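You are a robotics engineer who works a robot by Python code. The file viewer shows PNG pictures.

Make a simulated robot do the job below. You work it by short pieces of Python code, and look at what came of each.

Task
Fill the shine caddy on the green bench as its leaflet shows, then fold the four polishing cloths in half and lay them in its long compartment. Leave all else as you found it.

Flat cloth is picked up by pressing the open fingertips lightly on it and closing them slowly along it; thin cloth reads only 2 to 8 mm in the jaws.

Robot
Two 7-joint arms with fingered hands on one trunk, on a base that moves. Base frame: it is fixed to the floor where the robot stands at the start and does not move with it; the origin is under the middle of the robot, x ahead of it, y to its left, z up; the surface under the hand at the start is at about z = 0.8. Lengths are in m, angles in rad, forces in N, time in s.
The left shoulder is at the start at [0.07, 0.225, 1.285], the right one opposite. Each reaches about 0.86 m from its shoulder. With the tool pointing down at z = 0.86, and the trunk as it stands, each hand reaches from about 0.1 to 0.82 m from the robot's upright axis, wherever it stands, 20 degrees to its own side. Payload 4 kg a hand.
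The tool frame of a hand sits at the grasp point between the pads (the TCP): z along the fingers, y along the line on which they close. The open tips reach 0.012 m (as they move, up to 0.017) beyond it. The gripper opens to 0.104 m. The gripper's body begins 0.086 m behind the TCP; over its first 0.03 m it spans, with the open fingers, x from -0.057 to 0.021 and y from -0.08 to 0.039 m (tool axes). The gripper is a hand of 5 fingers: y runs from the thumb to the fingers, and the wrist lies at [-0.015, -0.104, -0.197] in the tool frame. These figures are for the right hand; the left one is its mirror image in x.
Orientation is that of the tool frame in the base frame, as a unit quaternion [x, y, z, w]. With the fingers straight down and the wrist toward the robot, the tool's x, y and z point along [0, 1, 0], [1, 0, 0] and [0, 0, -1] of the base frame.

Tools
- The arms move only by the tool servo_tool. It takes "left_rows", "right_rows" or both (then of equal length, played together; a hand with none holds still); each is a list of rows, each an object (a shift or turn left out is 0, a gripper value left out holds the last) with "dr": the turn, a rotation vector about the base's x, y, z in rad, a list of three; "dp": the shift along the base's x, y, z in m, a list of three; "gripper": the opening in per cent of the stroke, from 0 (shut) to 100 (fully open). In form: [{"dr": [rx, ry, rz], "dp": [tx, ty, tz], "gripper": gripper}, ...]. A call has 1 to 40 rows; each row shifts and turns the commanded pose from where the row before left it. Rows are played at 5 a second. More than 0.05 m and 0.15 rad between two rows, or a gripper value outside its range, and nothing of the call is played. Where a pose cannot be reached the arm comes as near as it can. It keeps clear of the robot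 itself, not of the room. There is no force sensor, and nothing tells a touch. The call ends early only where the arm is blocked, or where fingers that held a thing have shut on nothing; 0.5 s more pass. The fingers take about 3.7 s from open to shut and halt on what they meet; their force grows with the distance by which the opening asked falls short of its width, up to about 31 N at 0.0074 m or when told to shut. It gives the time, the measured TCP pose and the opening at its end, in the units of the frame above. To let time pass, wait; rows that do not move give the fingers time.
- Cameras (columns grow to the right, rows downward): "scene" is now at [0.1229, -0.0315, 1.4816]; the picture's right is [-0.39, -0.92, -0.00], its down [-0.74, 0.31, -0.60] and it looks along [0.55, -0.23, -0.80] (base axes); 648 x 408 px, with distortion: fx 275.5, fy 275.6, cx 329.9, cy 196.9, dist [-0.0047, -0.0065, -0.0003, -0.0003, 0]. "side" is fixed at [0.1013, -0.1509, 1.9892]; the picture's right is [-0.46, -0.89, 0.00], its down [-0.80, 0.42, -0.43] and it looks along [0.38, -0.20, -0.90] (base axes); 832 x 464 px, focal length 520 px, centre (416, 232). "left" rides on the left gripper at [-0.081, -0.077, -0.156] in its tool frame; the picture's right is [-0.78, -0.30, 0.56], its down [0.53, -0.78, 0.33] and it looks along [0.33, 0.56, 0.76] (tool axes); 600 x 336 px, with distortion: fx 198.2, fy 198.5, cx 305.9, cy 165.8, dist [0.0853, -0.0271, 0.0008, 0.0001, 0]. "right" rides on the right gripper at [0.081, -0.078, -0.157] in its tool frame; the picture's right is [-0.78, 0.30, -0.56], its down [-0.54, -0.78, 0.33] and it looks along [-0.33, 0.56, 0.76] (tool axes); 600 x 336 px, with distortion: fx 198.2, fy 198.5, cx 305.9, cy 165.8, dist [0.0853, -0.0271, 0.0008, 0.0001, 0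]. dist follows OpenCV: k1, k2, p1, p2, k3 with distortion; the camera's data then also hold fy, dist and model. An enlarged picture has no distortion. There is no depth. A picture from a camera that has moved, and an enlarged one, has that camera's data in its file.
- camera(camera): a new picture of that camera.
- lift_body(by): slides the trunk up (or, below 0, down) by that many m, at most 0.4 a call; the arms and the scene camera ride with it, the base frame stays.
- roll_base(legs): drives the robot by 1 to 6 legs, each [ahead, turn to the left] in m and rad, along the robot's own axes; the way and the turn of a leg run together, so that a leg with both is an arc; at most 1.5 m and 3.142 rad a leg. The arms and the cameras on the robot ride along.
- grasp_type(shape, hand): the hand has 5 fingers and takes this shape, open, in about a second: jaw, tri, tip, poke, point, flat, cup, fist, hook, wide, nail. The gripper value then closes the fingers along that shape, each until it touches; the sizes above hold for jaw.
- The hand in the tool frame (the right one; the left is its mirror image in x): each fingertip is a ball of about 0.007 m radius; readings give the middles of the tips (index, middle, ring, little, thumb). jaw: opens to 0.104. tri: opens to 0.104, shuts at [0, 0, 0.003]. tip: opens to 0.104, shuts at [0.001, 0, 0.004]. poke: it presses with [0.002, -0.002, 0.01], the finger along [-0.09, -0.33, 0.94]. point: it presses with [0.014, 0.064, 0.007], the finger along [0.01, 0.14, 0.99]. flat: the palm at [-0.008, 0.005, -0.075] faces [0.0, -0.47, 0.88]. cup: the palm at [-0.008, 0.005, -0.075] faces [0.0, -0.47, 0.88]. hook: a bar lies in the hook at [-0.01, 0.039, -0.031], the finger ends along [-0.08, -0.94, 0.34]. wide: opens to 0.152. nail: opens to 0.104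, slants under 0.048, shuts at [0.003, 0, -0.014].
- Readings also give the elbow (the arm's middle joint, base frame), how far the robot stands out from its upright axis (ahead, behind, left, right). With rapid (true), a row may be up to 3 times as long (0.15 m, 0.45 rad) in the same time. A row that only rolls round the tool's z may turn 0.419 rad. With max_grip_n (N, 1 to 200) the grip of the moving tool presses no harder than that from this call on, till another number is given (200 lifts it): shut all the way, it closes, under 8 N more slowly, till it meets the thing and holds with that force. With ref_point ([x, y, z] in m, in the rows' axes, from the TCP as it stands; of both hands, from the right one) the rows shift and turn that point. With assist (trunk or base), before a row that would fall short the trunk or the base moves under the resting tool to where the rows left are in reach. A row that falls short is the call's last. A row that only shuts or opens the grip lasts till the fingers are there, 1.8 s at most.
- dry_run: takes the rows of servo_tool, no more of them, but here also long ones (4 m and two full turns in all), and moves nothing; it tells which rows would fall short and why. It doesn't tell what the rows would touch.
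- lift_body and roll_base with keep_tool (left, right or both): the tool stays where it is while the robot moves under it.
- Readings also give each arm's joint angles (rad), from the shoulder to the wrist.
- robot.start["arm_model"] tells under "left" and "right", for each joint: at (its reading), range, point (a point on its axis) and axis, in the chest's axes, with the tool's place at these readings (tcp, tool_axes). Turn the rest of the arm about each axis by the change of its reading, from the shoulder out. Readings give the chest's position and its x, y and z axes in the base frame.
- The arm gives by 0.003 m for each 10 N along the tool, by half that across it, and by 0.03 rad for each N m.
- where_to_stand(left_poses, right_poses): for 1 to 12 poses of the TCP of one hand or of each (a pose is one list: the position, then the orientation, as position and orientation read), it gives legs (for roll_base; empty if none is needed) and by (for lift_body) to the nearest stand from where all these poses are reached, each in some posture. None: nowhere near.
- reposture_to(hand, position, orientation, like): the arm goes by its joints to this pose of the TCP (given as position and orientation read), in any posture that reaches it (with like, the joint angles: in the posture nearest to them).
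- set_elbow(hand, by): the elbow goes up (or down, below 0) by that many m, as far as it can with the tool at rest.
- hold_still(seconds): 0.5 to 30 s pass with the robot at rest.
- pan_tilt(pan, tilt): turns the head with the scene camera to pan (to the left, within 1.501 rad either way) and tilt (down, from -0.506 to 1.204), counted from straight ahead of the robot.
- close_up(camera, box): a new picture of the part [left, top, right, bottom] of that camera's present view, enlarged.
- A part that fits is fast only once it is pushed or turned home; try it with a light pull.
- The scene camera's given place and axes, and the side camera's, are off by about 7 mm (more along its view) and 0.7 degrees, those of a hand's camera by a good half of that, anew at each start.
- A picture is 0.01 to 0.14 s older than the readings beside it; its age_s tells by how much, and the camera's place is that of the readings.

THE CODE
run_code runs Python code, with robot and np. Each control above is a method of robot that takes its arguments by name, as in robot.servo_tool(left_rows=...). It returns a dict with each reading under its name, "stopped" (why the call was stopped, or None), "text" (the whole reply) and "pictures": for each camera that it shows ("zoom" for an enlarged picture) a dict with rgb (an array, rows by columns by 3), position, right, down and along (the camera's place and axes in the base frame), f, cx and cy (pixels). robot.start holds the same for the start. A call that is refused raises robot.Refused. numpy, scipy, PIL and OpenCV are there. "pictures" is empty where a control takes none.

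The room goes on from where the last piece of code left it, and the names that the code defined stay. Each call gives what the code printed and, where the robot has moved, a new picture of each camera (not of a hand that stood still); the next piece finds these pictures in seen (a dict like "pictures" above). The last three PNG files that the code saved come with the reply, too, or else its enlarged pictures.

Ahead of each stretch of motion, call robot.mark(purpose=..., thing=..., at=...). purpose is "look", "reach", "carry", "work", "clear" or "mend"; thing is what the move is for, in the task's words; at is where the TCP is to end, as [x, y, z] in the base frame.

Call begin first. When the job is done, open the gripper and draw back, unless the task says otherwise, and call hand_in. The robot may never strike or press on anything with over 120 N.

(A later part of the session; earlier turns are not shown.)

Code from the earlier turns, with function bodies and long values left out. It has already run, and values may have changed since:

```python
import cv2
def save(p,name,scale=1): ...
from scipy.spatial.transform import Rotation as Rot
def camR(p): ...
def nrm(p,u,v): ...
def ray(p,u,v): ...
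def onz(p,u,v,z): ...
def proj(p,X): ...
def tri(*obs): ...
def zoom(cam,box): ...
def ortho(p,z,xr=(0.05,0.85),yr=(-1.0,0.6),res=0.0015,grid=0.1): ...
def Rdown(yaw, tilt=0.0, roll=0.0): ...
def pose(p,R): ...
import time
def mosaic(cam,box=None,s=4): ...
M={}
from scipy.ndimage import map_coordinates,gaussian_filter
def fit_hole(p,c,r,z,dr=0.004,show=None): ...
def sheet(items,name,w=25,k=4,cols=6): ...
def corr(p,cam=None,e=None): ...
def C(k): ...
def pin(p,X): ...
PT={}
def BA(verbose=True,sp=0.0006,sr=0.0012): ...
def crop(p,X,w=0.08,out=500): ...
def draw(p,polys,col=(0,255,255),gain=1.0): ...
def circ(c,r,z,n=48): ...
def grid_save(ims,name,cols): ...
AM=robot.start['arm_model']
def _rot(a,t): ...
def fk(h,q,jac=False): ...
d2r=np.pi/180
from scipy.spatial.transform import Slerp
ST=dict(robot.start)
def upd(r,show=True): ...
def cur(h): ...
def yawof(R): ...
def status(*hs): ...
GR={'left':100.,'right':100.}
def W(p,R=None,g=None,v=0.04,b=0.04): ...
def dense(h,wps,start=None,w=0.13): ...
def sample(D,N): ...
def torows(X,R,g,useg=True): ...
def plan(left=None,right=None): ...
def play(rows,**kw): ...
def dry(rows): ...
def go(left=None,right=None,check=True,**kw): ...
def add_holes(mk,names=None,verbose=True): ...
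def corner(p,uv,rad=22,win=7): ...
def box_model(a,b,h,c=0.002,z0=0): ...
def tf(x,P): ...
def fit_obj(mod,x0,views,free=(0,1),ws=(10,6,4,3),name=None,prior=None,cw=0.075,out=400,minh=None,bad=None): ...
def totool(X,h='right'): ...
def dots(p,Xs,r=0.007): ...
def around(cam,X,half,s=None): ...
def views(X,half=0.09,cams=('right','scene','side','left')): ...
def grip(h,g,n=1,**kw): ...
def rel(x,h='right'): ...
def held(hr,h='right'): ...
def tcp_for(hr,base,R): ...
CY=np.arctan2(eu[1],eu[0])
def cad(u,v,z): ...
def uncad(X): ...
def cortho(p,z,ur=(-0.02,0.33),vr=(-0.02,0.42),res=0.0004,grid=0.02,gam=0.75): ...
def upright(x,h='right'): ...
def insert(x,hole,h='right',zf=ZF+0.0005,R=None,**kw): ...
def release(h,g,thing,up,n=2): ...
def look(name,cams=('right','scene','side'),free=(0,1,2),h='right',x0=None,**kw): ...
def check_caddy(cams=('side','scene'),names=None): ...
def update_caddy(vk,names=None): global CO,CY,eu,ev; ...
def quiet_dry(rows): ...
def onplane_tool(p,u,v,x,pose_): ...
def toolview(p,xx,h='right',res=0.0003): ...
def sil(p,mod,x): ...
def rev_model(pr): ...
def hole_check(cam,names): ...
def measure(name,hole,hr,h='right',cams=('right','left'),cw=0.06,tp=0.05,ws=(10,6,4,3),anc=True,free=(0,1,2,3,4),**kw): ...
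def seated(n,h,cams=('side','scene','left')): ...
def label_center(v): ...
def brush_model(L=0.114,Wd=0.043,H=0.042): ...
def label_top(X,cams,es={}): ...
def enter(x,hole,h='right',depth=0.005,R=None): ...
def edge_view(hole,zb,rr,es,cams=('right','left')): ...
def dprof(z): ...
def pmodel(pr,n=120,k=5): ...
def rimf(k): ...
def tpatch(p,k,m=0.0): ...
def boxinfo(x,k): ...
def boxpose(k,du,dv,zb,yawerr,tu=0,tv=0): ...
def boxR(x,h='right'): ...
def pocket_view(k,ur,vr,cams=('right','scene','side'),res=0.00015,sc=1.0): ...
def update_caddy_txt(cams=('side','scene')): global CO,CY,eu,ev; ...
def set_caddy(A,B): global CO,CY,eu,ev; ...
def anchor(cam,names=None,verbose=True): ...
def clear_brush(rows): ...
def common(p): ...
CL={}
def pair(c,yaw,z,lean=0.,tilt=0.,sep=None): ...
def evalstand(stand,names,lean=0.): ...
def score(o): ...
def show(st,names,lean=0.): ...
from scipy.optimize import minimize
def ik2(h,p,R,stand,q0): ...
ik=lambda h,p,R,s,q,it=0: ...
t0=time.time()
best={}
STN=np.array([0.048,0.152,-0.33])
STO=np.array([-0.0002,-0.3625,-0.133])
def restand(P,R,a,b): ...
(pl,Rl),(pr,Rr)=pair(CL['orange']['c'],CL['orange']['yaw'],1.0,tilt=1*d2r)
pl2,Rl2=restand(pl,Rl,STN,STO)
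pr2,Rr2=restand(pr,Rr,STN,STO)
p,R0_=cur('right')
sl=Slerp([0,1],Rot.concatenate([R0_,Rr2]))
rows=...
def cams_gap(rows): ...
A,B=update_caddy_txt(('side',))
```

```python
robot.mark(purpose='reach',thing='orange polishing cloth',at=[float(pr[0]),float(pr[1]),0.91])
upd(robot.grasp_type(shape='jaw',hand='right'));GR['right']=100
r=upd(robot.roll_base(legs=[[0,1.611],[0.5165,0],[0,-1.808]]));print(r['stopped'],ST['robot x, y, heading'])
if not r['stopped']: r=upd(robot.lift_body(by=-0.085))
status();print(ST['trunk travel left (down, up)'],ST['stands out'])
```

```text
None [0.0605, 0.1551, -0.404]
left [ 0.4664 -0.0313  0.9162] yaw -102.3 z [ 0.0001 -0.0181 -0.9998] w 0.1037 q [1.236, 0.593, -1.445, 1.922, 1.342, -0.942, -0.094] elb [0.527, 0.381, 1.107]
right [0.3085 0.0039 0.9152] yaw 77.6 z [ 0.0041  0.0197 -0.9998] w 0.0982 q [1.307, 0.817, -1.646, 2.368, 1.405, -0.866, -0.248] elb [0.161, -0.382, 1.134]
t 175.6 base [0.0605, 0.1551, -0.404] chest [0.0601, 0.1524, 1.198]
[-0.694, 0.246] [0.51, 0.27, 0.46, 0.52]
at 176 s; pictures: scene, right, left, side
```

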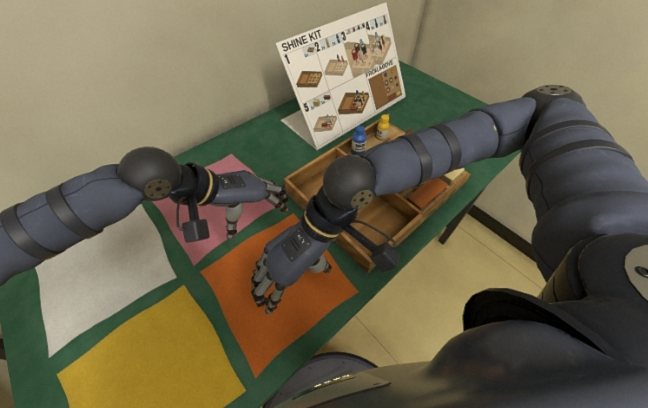

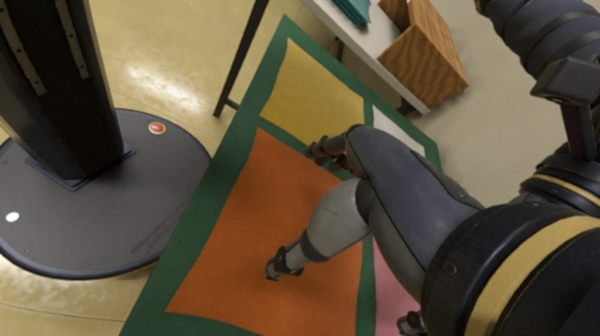

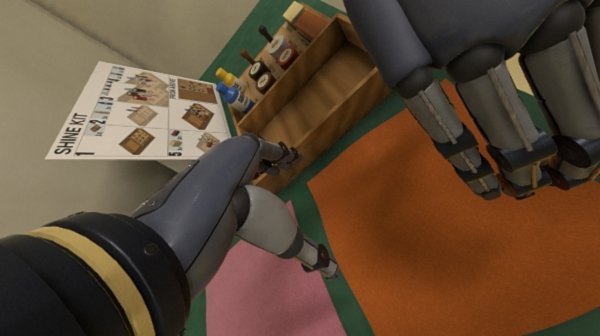

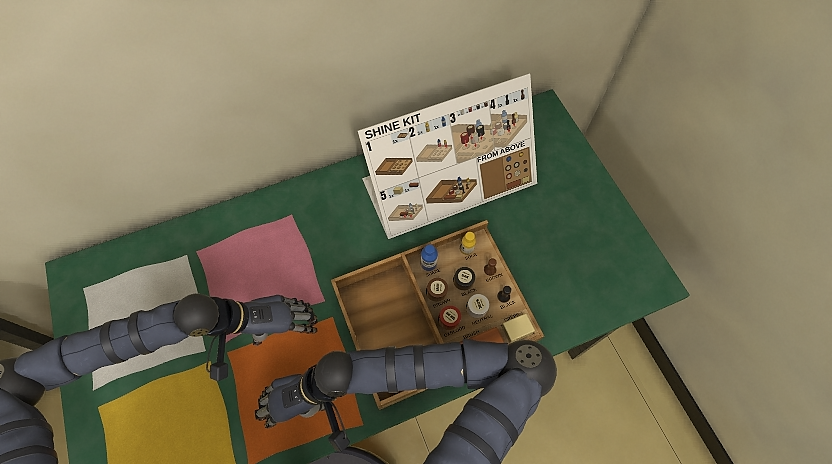

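```python
for cam,hs in dict(right=['orNR','orNL','yelNL','yelFL'],left=['orFR','pinkNR'],scene=['orNR','orNL','orFL','yelNR','yelFL','yelFR','whFL','pinkFR']).items():
    for h in hs:
        z_=around(cam,PT[h],0.05)
        if z_ is None: continue
        p=corr(z_,cam);c=corner(p,pin(p,PT[h])[0],rad=30)
        if c is not None: print(cam,h,np.round((onz(p,*c,0.798)-PT[h])[:2]*1000,1))
def pairW(c,yaw,z,g=None,v=0.04,b=0.04,tilt=1*d2r,sep=None,lean=0.):
    (pl,Rl),(pr,Rr)=pair(c,yaw,z,lean,tilt,sep);return W(pl,Rl,g,v,b),W(pr,Rr,g,v,b)
def plan2(ws):
    # both hands on one clock, so that they keep their spacing
    L=[w[0] for w in ws];R=[w[1] for w in ws];DL,DR=dense('left',L),dense('right',R)
    T=np.r_[0,np.cumsum(np.maximum(np.diff(DL['T']),np.diff(DR['T'])))];DL['T']=DR['T']=T;N=max(1,int(np.ceil(T[-1])));ug=any(w['g'] is not None for w in L)
    return {'left_rows':torows(*sample(DL,N),useg=ug),'right_rows':torows(*sample(DR,N),useg=ug)}
o=CL['orange'];UC=0.1505
test=[pairW(o['c'],o['yaw'],0.806),pairW(o['c'],o['yaw'],0.93),pairW(cad(UC,0.40,0),CY,0.92),pairW(cad(UC,0.275,0),CY,0.825),pairW(cad(UC,0.275,0),CY,0.92),pairW(CL['yellow']['c'],CL['yellow']['yaw'],0.90),pairW(CL['yellow']['c'],CL['yellow']['yaw'],0.806)]
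rows=plan2(test);print(len(rows['left_rows']),dry(rows))
```

```text
right orNR [-1.4  1.3]
right orNL [-1.5  1.9]
right yelNL [-1.7  2.9]
right yelFL [-0.3  4. ]
left orFR [ 0.2 -2.3]
left pinkNR [-0.2 -1.9]
scene orNR [ 0.3 -0.6]
scene orNL [ 0.4 -0.7]
scene orFL [ 0.5 -0.7]
scene yelNR [ 0.4 -0.6]
scene yelFL [ 0.6 -0.7]
scene yelFR [ 0.6 -0.6]
scene whFL [ 3.4 -6.4]
scene pinkFR [ 0.6 -0.7]
33 every row is in reach
left fingertips at the last pose, as now bent (base frame): [[0.478, 0.226, 0.803], [0.495, 0.223, 0.802], [0.512, 0.221, 0.806], [0.527, 0.223, 0.825], [0.493, 0.342, 0.802]]
right fingertips at the last pose, as now bent (base frame): [[0.328, 0.354, 0.803], [0.345, 0.353, 0.802], [0.362, 0.353, 0.806], [0.378, 0.348, 0.825], [0.325, 0.235, 0.803]]
at 176 s; pictures: scene, side, 1135_zoom.png, 1137_zoom.png, 1139_zoom.png
```

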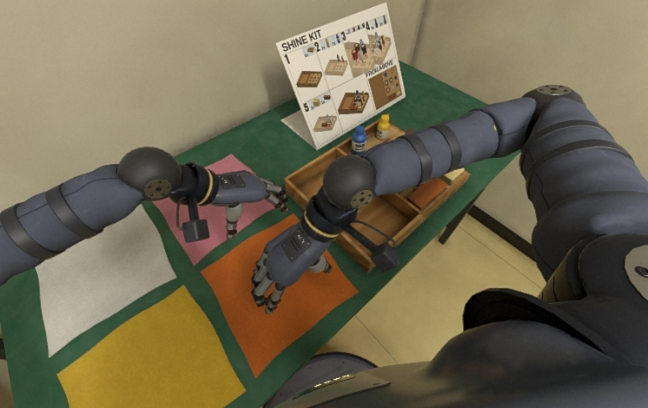

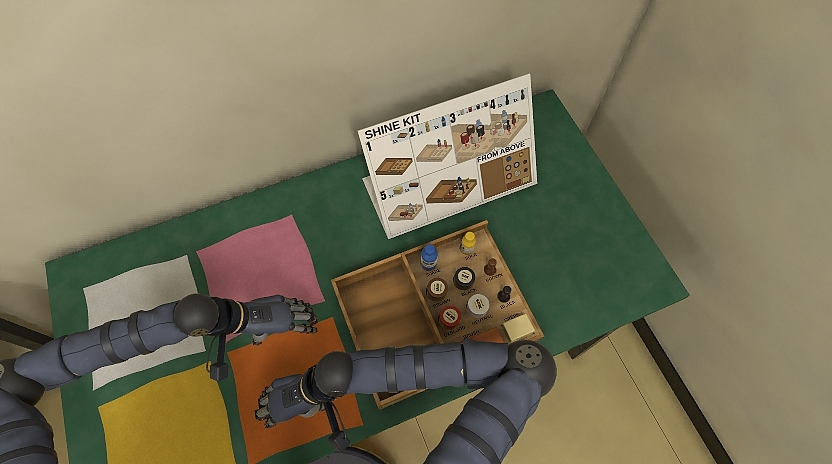

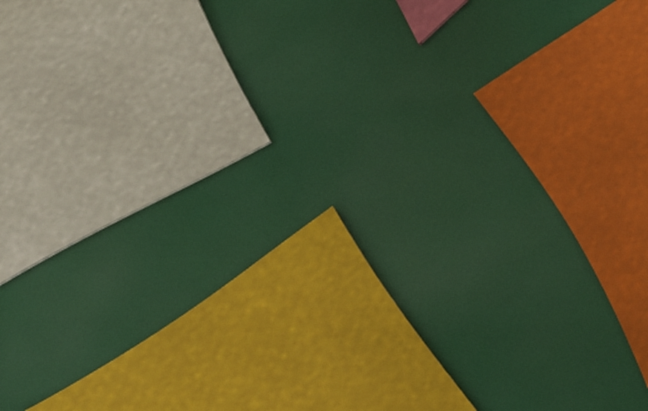

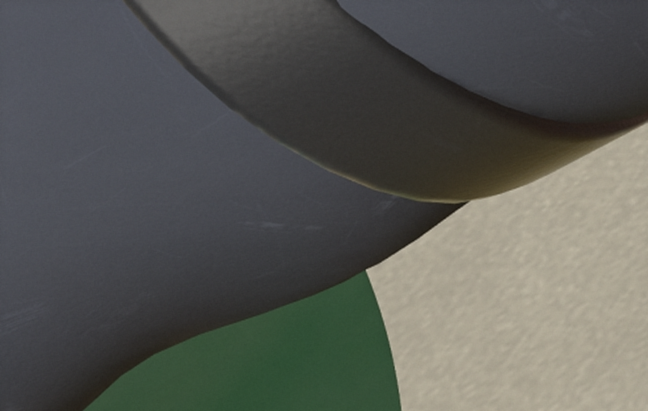

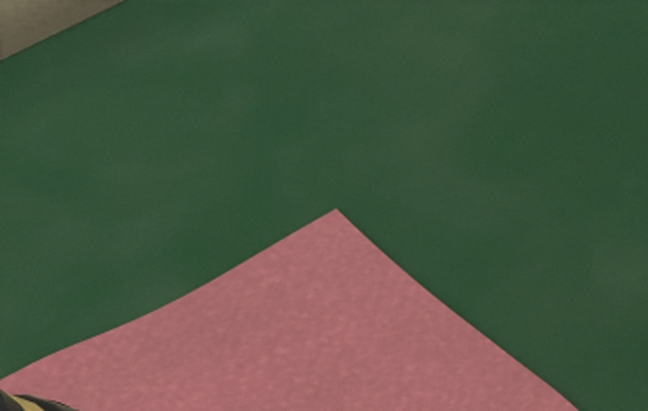

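```python
def clortho(p,c,yaw,z=0.798,ha=0.16,hb=0.16,res=0.0005):
    e=np.array([np.cos(yaw),np.sin(yaw)]);n=np.array([-e[1],e[0]]);a=np.arange(ha,-ha,-res);b=np.arange(hb,-hb,-res);A_,B_=np.meshgrid(a,b,indexing='ij')
    P=np.concatenate([c[:2]+A_[...,None]*e+B_[...,None]*n,np.full(A_.shape+(1,),z)],-1).reshape(-1,3);uv=pin(p,P).reshape(A_.shape+(2,)).astype(np.float32)
    return cv2.remap(p['rgb'],uv[...,0],uv[...,1],cv2.INTER_LINEAR),a,b
ims=[]
for n,o in CL.items():
    im,a,b=clortho(C('scene1'),o['c'],o['yaw']);f_=gaussian_filter(im.astype(float),(1,1,0));m=(f_[...,0]>0.85*f_[...,1]).astype(np.uint8)
    nl,lab=cv2.connectedComponents(m);m=lab==lab[320,320];mids=[]
    for s in (0.11,0.08,0.04,0,-0.04,-0.08,-0.11):
        i=np.argmin(abs(a-s));j=np.where(m[i])[0];mids.append((s,round((b[j[0]]+b[j[-1]])/2*1000,1),round((b[j[0]]-b[j[-1]])*1000)))
    ii,jj=np.where(m);j0=np.where(m[:,320])[0];print(n,mids,'centroid',a[ii].mean()*1000,b[jj].mean()*1000,'ends',a[j0[0]],a[j0[-1]]);o['mid']=mids;o['ends']=(a[j0[0]],a[j0[-1]]);ims.append(im[::2,::2])
grid_save(ims,'a.png',4)
```

```text
orange [(0.11, np.float64(-1.3), 250), (0.08, np.float64(-3.8), 249), (0.04, np.float64(-5.5), 252), (0, np.float64(-4.3), 256), (-0.04, np.float64(-2.0), 252), (-0.08, np.float64(-1.0), 248), (-0.11, np.float64(-0.5), 249)] centroid 4.300655801135373 -2.772870126896279 ends 0.13499999999999998 -0.12100000000000025
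yellow [(0.11, np.float64(-1.5), 249), (0.08, np.float64(-3.8), 248), (0.04, np.float64(-5.5), 252), (0, np.float64(-4.8), 255), (-0.04, np.float64(-2.3), 252), (-0.08, np.float64(-1.3), 248), (-0.11, np.float64(-0.8), 249)] centroid 4.427289892382563 -2.9051396882947267 ends 0.13449999999999998 -0.12050000000000025
pink [(0.11, np.float64(-1.3), 250), (0.08, np.float64(-3.8), 249), (0.04, np.float64(-5.8), 253), (0, np.float64(-4.5), 255), (-0.04, np.float64(-2.0), 252), (-0.08, np.float64(-1.0), 248), (-0.11, np.float64(-0.5), 249)] centroid 4.052311827534317 -2.7783899337458284 ends 0.13549999999999998 -0.12150000000000025
white [(0.11, np.float64(-1.5), 249), (0.08, np.float64(-4.3), 248), (0.04, np.float64(14.2), 292), (0, np.float64(4.0), 272), (-0.04, np.float64(-2.3), 252), (-0.08, np.float64(-1.0), 247), (-0.11, np.float64(-0.8), 249)] centroid 4.380207565470282 0.2572201745876403 ends 0.13399999999999998 -0.12100000000000025
at 176 s; pictures: a.png
```

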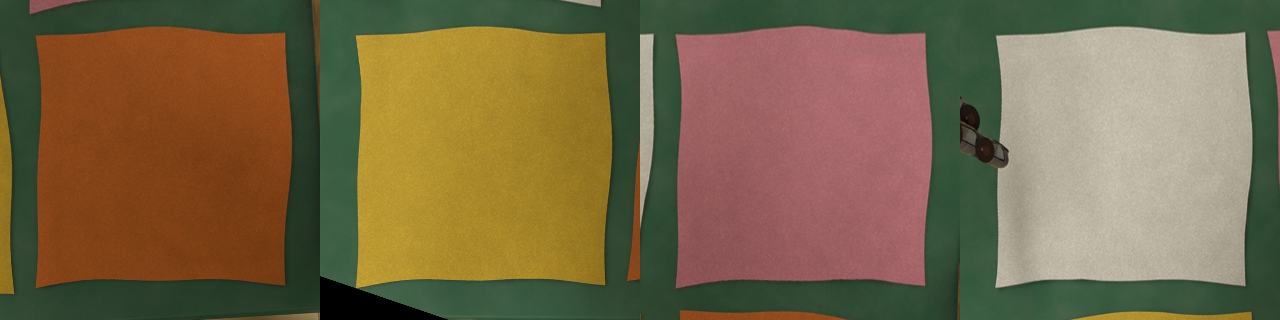

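```python
for n,o in CL.items():
    e=np.array([np.cos(o['yaw']),np.sin(o['yaw'])]);o['g']=o['c']+0.004*e-0.0015*np.array([-e[1],e[0]])
o=CL['orange']
def go2(ws,check=True,**kw):
    rows=plan2(ws)
    if check:
        t=dry(rows)
        if not t.startswith('every row'): raise Exception(t)
    return play(rows,**kw)
robot.mark(purpose='reach',thing='orange polishing cloth',at=[float(o['g'][0]),float(o['g'][1]),0.806])
r=go2([pairW(o['g'],o['yaw'],0.85,g=48,v=0.025,b=0.02),pairW(o['g'],o['yaw'],0.8115,g=48,v=0.012)],max_grip_n=200)
def tips():
    for h in ('left','right'):
        p,R=cur(h);T=R.apply(ST[h+'_fingertips'])+p;print(h,p,'w',ST[h+'_gripper_width'],'tip bottoms',np.round(T[:,2]-0.007,4),'y',np.round(np.array(ST[h+'_fingertips'])[:,1],4))
    print('chest',ST['chest position'],'t',ST['t'])
tips()
def handviews(half=0.07,sc=1.3):
    ims=[]
    for h in ('left','right'):
        z_=around(h,cur(h)[0],half);ims.append(cv2.resize(z_['rgb'],(780,432),interpolation=cv2.INTER_CUBIC))
    grid_save(ims,'a.png',2)
handviews()
```

```text
left [ 0.4688 -0.0033  0.8121] w 0.0497 tip bottoms [0.8015 0.802  0.8062 0.8179 0.8013] y [ 0.032   0.0318  0.0336  0.0342 -0.0327]
right [0.3117 0.0199 0.8129] w 0.0499 tip bottoms [0.801  0.8022 0.8059 0.8179 0.8023] y [ 0.0314  0.0314  0.0338  0.0352 -0.0332]
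chest [0.0597, 0.1527, 1.1983] t 178.6
at 179 s; pictures: scene, right, left, side, a.png
```

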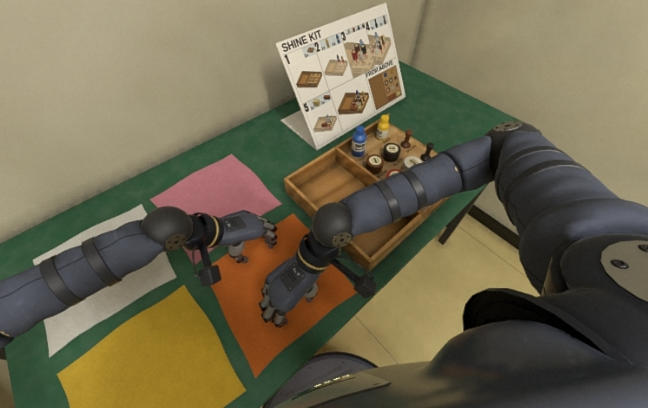

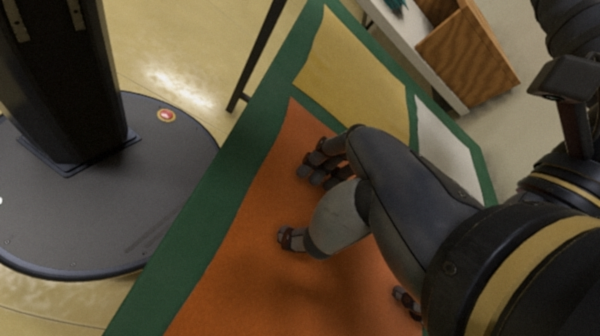

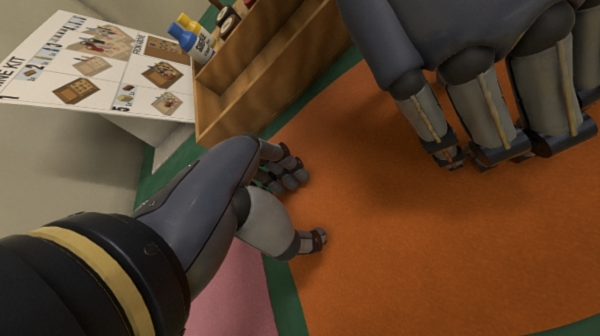

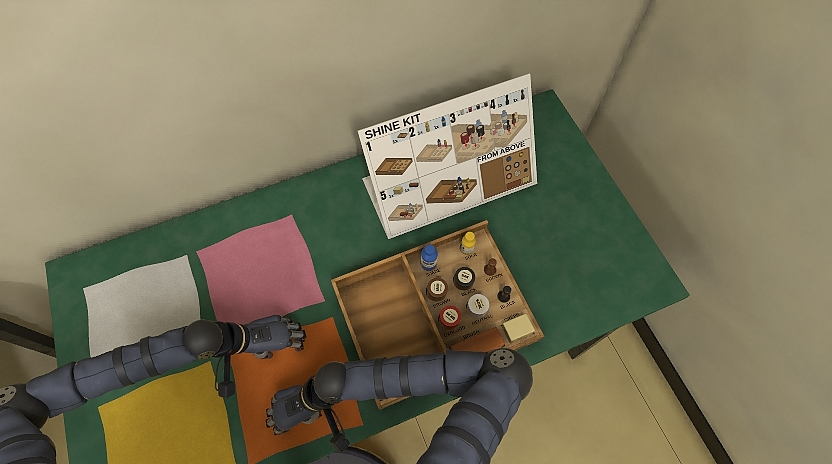

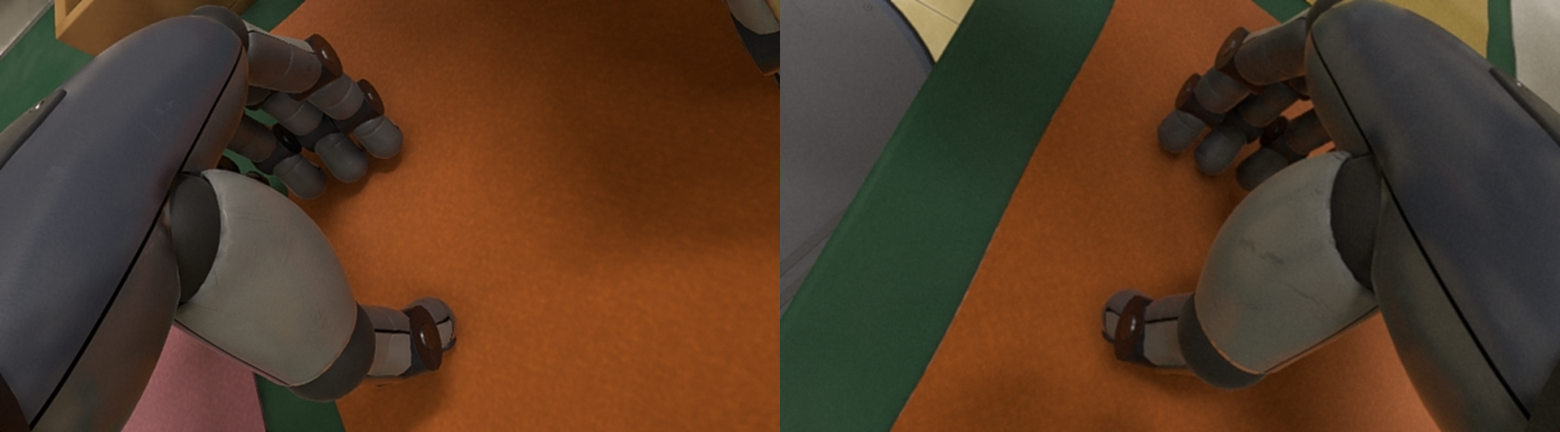

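```python
p0={h:cur(h)[0] for h in ('left','right')}
r=upd(robot.servo_tool(left_rows=[{'dp':[0,0,-0.00125]}]*2,right_rows=[{'dp':[0,0,-0.00125]}]*2));tips()
print({h:(cur(h)[0]-p0[h])*1000 for h in p0},ST['left_fingertips'],ST['right_fingertips']);handviews()
```

```text
left [ 0.4694 -0.0041  0.8124] w 0.0502 tip bottoms [0.8016 0.8021 0.8064 0.818  0.8022] y [ 0.032   0.0318  0.0336  0.0342 -0.0336]
right [0.3118 0.0203 0.812 ] w 0.0514 tip bottoms [0.8    0.8014 0.8051 0.8171 0.8019] y [ 0.0314  0.0314  0.0338  0.0352 -0.0334]
chest [0.0593, 0.1526, 1.1982] t 179.5
{'left': array([ 0.6, -0.8,  0.3]), 'right': array([ 0.1,  0.4, -0.9])} [[-0.0057, 0.032, 0.0042], [0.011, 0.0318, 0.0037], [0.0266, 0.0336, -0.0005], [0.043, 0.0342, -0.0121], [-0.0004, -0.0336, 0.0028]] [[0.0058, 0.0314, 0.0054], [-0.011, 0.0314, 0.0041], [-0.0275, 0.0338, 0.0004], [-0.0425, 0.0352, -0.0116], [0.0001, -0.0334, 0.0026]]
at 179 s; pictures: scene, side, a.png
```

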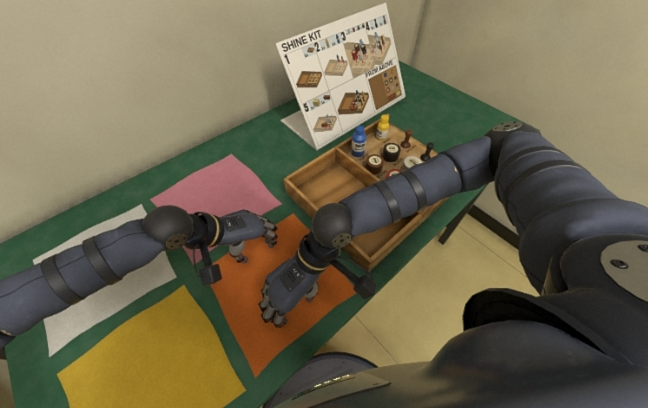

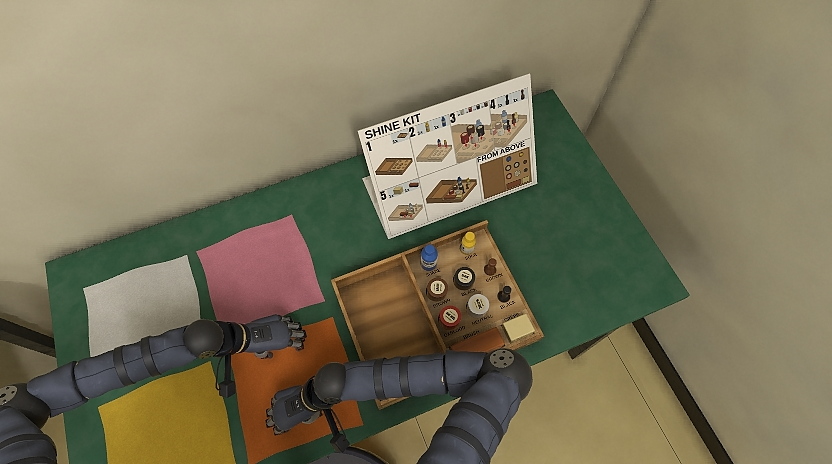

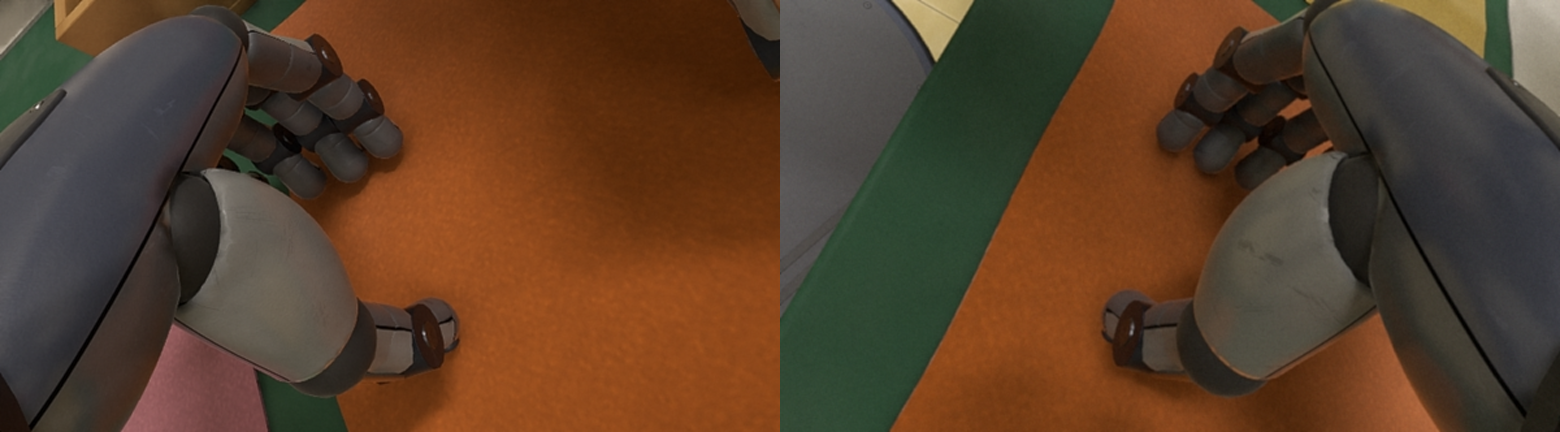

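```python
robot.mark(purpose='work',thing='orange polishing cloth',at=[float(o['g'][0]),float(o['g'][1]),0.93])
def pinch(g0=48,n=12):
    rows=[{'gripper':float(g)} for g in np.linspace(g0,0,n+1)[1:]]
    r=upd(robot.servo_tool(left_rows=rows,right_rows=rows));GR['left']=GR['right']=0;return r
r=pinch();tips();handviews(0.09)
save(around('scene',[*o['g'],0.81],0.19),'b.png',1.6)
```

```text
STOPPED: stopped in row 5 (right hand): the held thing left the tool; the commanded pose is now the measured one
left [ 0.4691 -0.005   0.8115] w 0.0161 tip bottoms [0.8018 0.8026 0.8046 0.8167 0.8024] y [ 0.0123  0.0152  0.0111  0.0128 -0.0104]
right [0.3128 0.0218 0.8137] w 0.03 tip bottoms [0.8022 0.8032 0.8073 0.8197 0.8033] y [ 0.0276  0.0213  0.0219  0.0239 -0.0269]
chest [0.0603, 0.1529, 1.1979] t 183.1
at 183 s; pictures: scene, right, left, side, a.png, b.png
```

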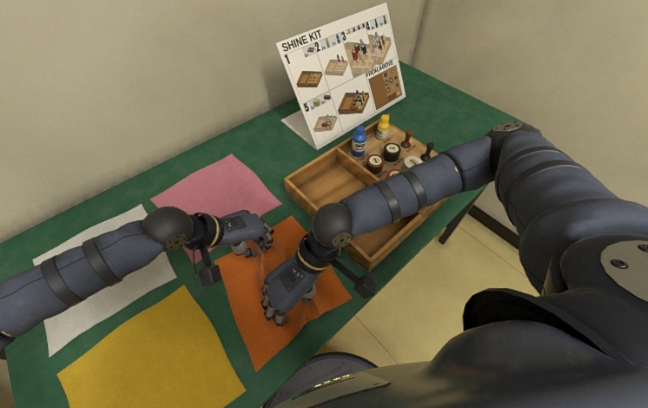

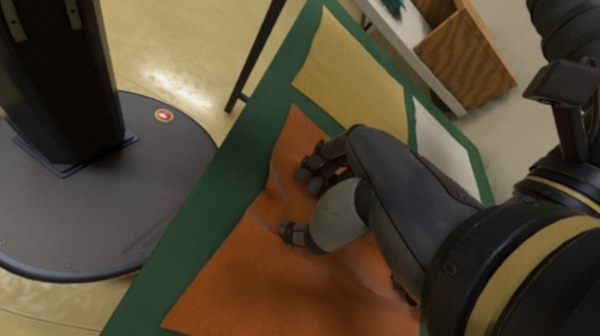

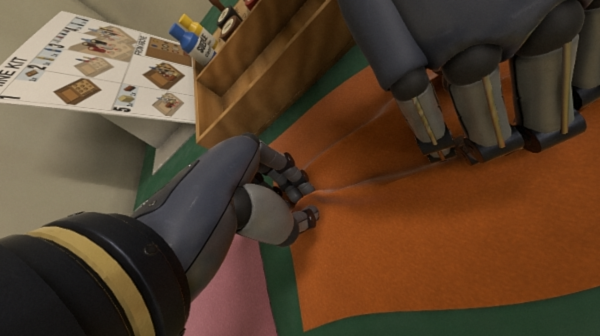

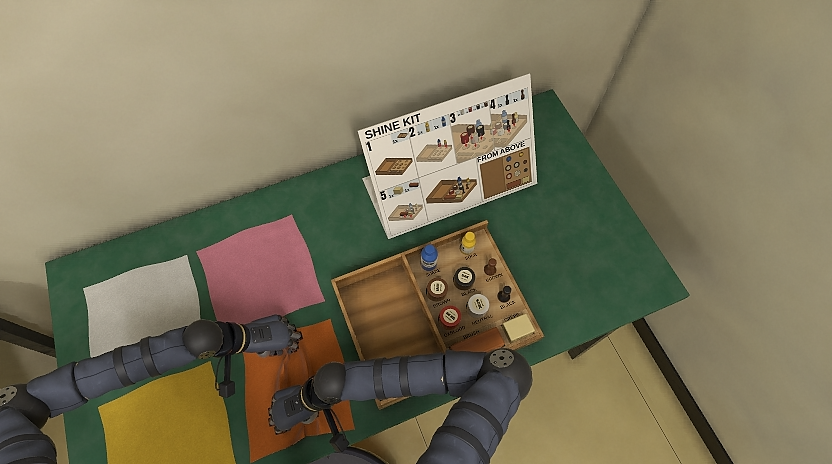

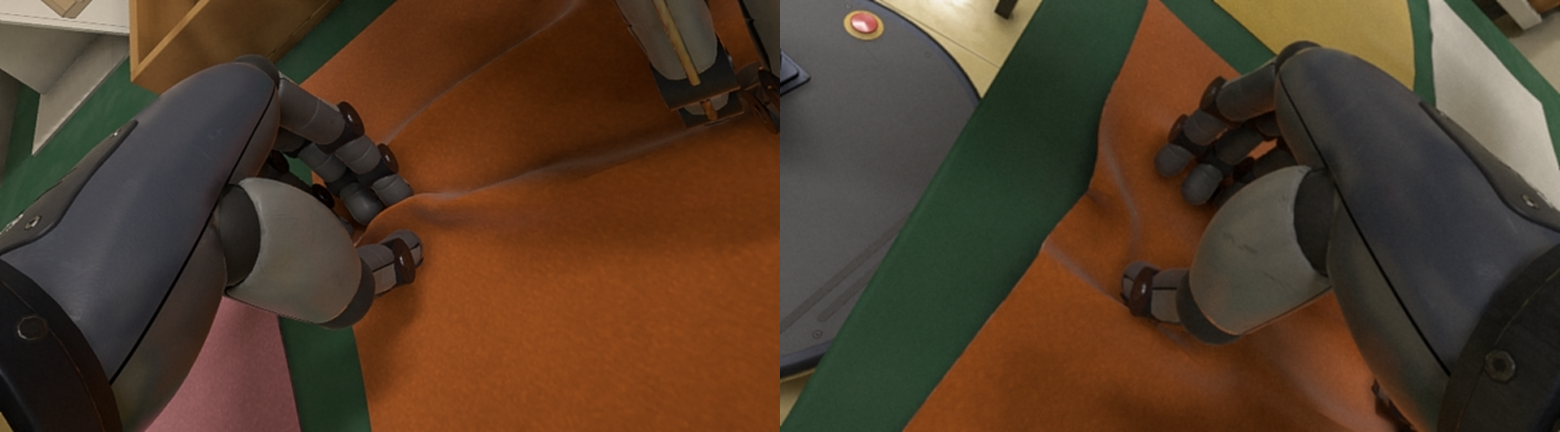

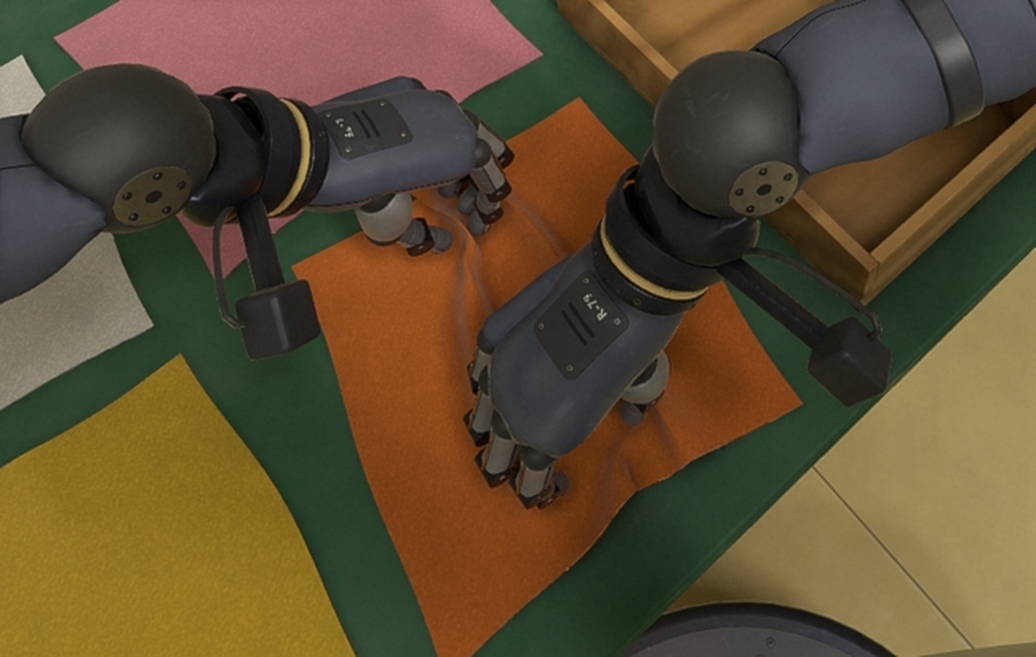

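```python
import re,ast
def cmd_off():
    t=robot.dry_run(left_rows=[{'dp':[0,0,0]}],right_rows=[{'dp':[0,0,0]}])['text'];o={}
    for h in ('left','right'):
        T=np.array(ast.literal_eval(re.search(h+r' fingertips at the last pose[^\[]*(\[\[.*?\]\])',t).group(1)));p,R=cur(h)
        o[h]=(T-(R.apply(ST[h+'_fingertips'])+p)).mean(0)
    return o
print(cmd_off());print(r['text'][:700])
```

```text
{'left': array([ 0.0006,  0.    , -0.001 ]), 'right': array([-0.001 , -0.0013, -0.0021])}
t: 183.1
left_position: [0.4691, -0.005, 0.8115]
left_orientation: [0.997, -0.073, -0.001, 0.013]
left_gripper_width: 0.0161
left_shape: jaw
left_fingertips: [[-0.0065, 0.0123, 0.003], [0.0105, 0.0152, 0.0023], [0.0268, 0.0111, 0.0002], [0.0436, 0.0128, -0.0119], [-0.0011, -0.0104, 0.0018]]
left_joint angles: [1.031, 0.646, -1.517, 1.857, 1.154, -0.766, -0.117]
left_elbow: [0.503, 0.407, 1.057]
right_position: [0.3128, 0.0218, 0.8137]
right_orientation: [0.074, 0.997, 0.01, 0.002]
right_gripper_width: 0.03
right_shape: jaw
right_fingertips: [[0.0059, 0.0276, 0.005], [-0.0114, 0.0213, 0.004], [-0.0284, 0.0219, -0.0001], [-0.043, 0.0239, -0.0124], [0.0, -0.0269, 0.0029]]
right_joint angles: [1
at 183 s; pictures: scene, side
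```

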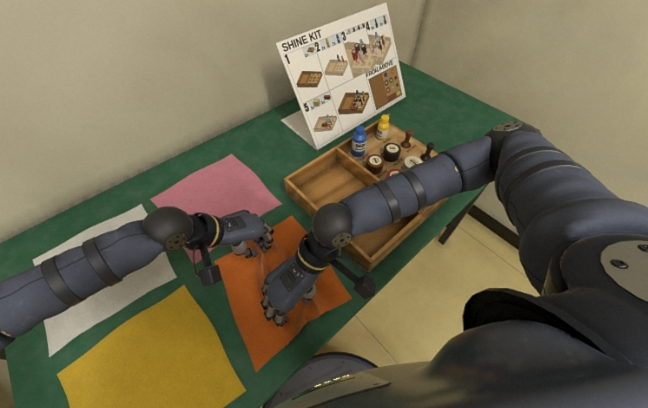

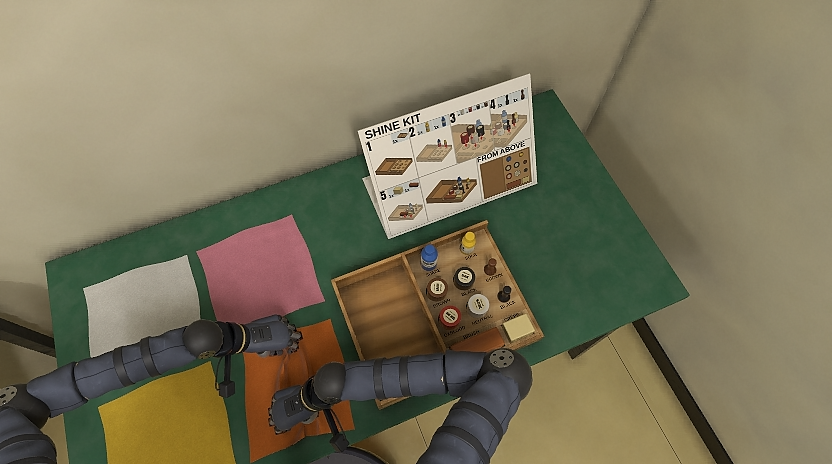

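```python
r=upd(robot.servo_tool(left_rows=[{'gripper':0}],right_rows=[{'gripper':0}]));tips();handviews(0.09)
save(around('scene',[*o['g'],0.81],0.19),'b.png',1.6)
```

```text
left [ 0.468  -0.0052  0.8124] w 0.0014 tip bottoms [0.8013 0.8027 0.8047 0.8182 0.8066] y [0.0111 0.0059 0.0028 0.005  0.0012]
right [0.3122 0.0211 0.8129] w 0.0298 tip bottoms [0.8021 0.8022 0.8065 0.8188 0.8029] y [ 0.0218  0.0208  0.0219  0.0239 -0.0234]
chest [0.0599, 0.1528, 1.1981] t 188.6
at 189 s; pictures: scene, right, left, side, a.png, b.png
```

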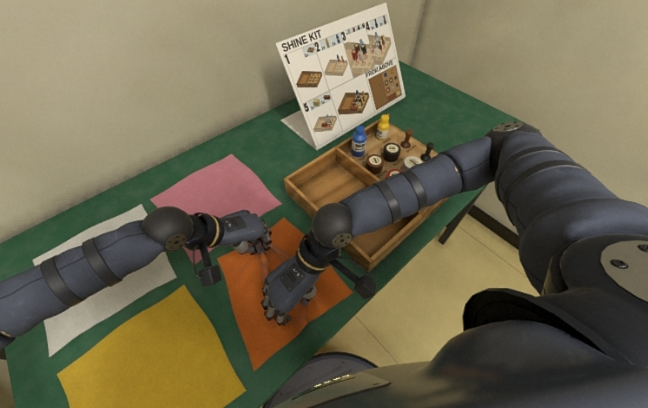

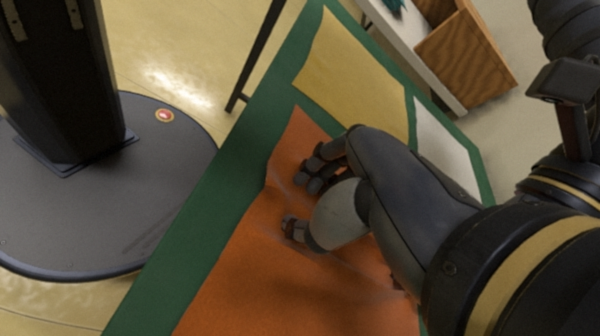

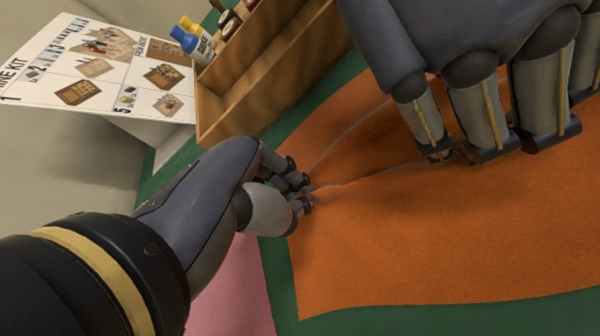

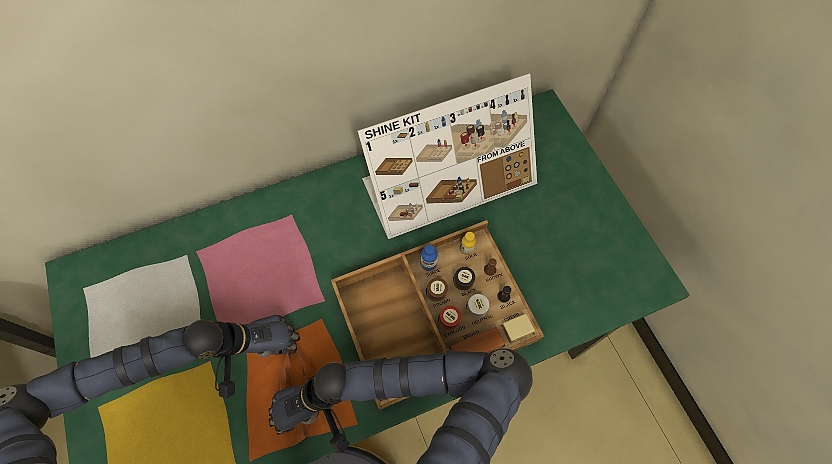

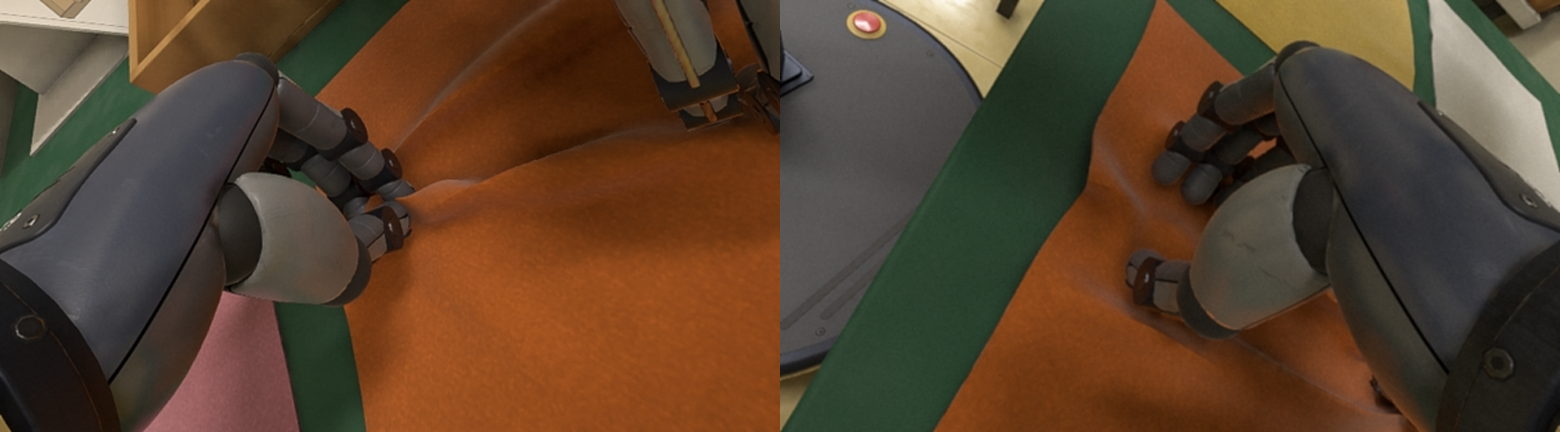

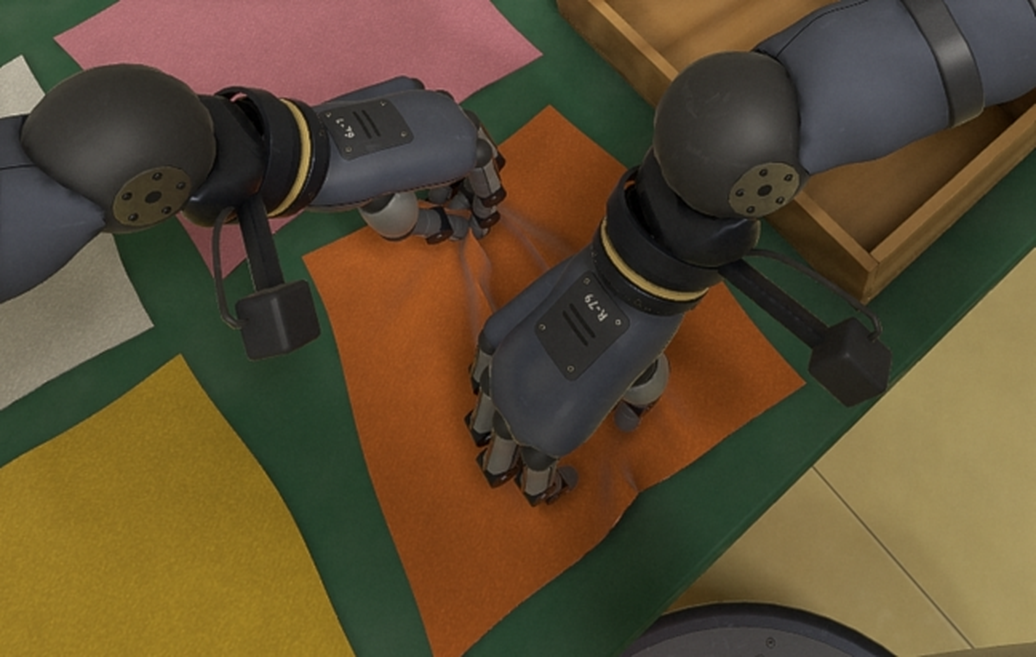

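```python
print(r['text'][-500:])
rows=[{'dp':[0,0,0.00015],'gripper':float(g)} for g in np.linspace(26,0,7)]+[{'gripper':0}]
r=upd(robot.servo_tool(right_rows=rows,max_grip_n=200));tips();print(cmd_off());handviews(0.09)
save(around('scene',[*o['g'],0.81],0.19),'b.png',1.6)
```

```text
0.71, -1.763, 2.171, 1.232, -0.752, -0.398]
right_elbow: [0.172, -0.358, 1.076]
left joints allow a turn about the tool's z of: [2.967, -1.92]
right joints allow a turn about the tool's z of: [1.745, -3.665]
trunk travel left (down, up): [-0.693, 0.247]
robot x, y, heading: [0.0605, 0.1551, -0.404]
stands out: [0.5, 0.27, 0.47, 0.49]
chest position: [0.0599, 0.1528, 1.1981]
chest axes: [[0.9198, -0.3923, 0.0006], [0.3923, 0.9198, -0.0002], [-0.0005, 0.0004, 1.0]]
head pan, tilt: [-0.401, 0.927]
left [ 0.468  -0.0053  0.8124] w 0.0014 tip bottoms [0.8013 0.8027 0.8047 0.8181 0.8066] y [0.0111 0.0059 0.0028 0.005  0.0012]
right [0.3123 0.0207 0.8127] w 0.0046 tip bottoms [0.803  0.8029 0.8046 0.8179 0.8074] y [0.01   0.0076 0.0057 0.0086 0.0026]
chest [0.0599, 0.1526, 1.1981] t 192.2
{'left': array([ 0.0014,  0.0002, -0.0017]), 'right': array([ 0.    , -0.0003,  0.0002])}
at 193 s; pictures: scene, right, side, a.png, b.png
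```

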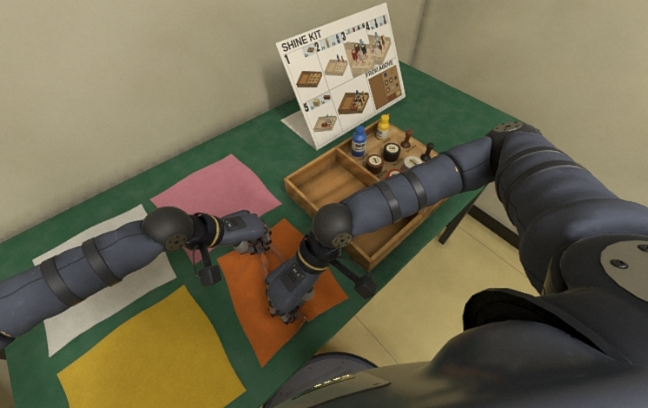

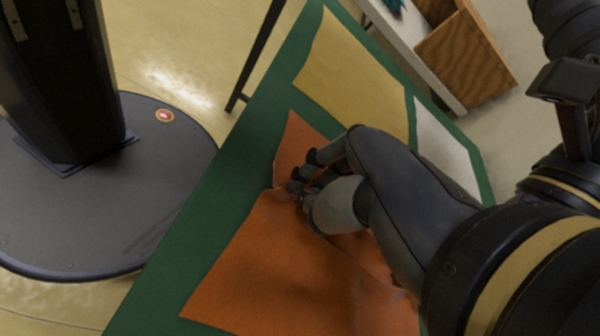

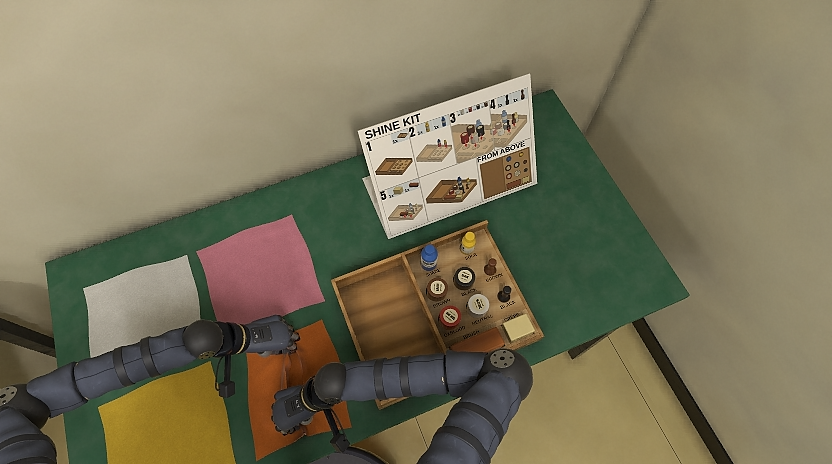

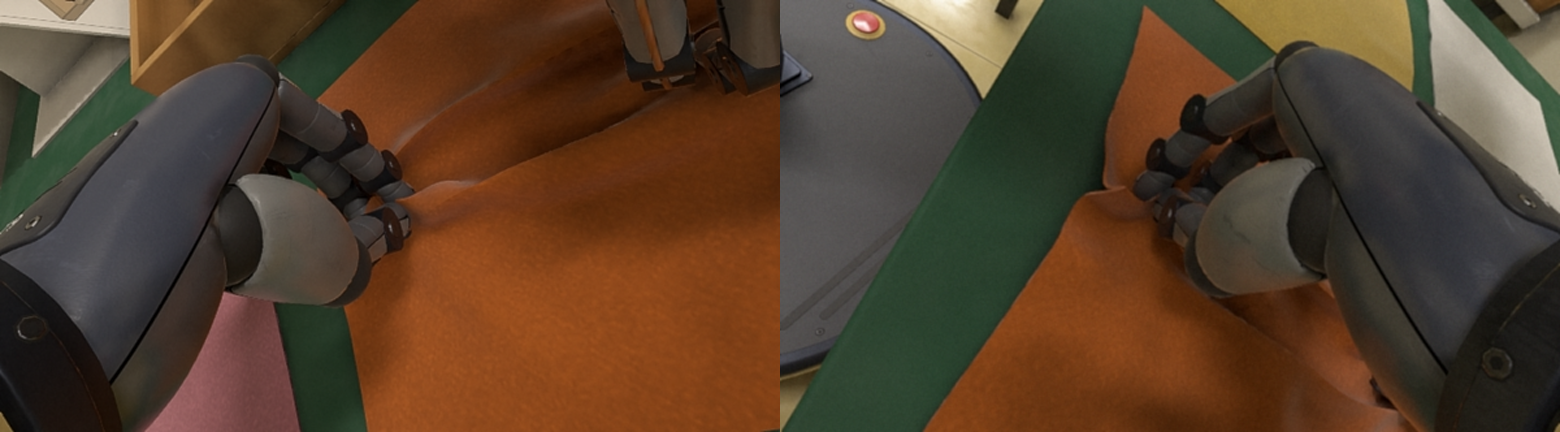

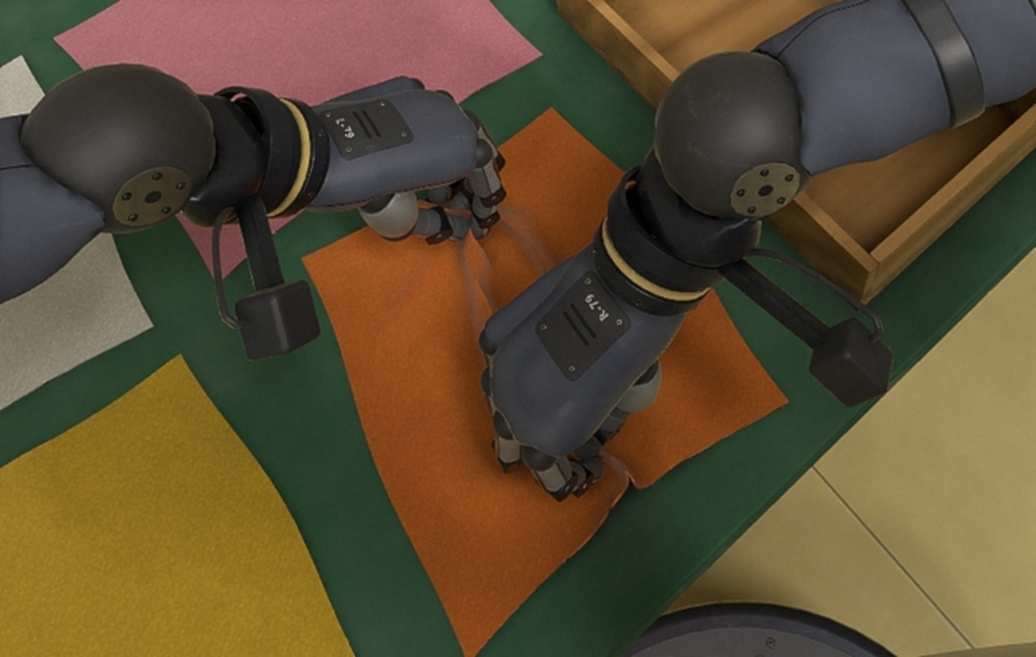

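```python
import inspect
status()
print(cmd_off())
print(list(seen.keys()))
```

```text
left [ 0.468  -0.0053  0.8124] yaw -98.5 z [-0.0059 -0.0256 -0.9997] w 0.0014 q [1.031, 0.648, -1.517, 1.859, 1.155, -0.766, -0.117] elb [0.503, 0.407, 1.058]
right [0.3123 0.0207 0.8127] yaw 81.5 z [ 0.0055  0.0197 -0.9998] w 0.0046 q [1.103, 0.712, -1.763, 2.171, 1.232, -0.752, -0.4] elb [0.172, -0.358, 1.076]
t 192.2 base [0.0605, 0.1551, -0.404] chest [0.0599, 0.1526, 1.1981]
{'left': array([ 0.0014,  0.0002, -0.0017]), 'right': array([ 0.001 , -0.0005,  0.0002])}
['scene', 'right', 'left', 'side']
at 193 s; pictures: scene, side
```

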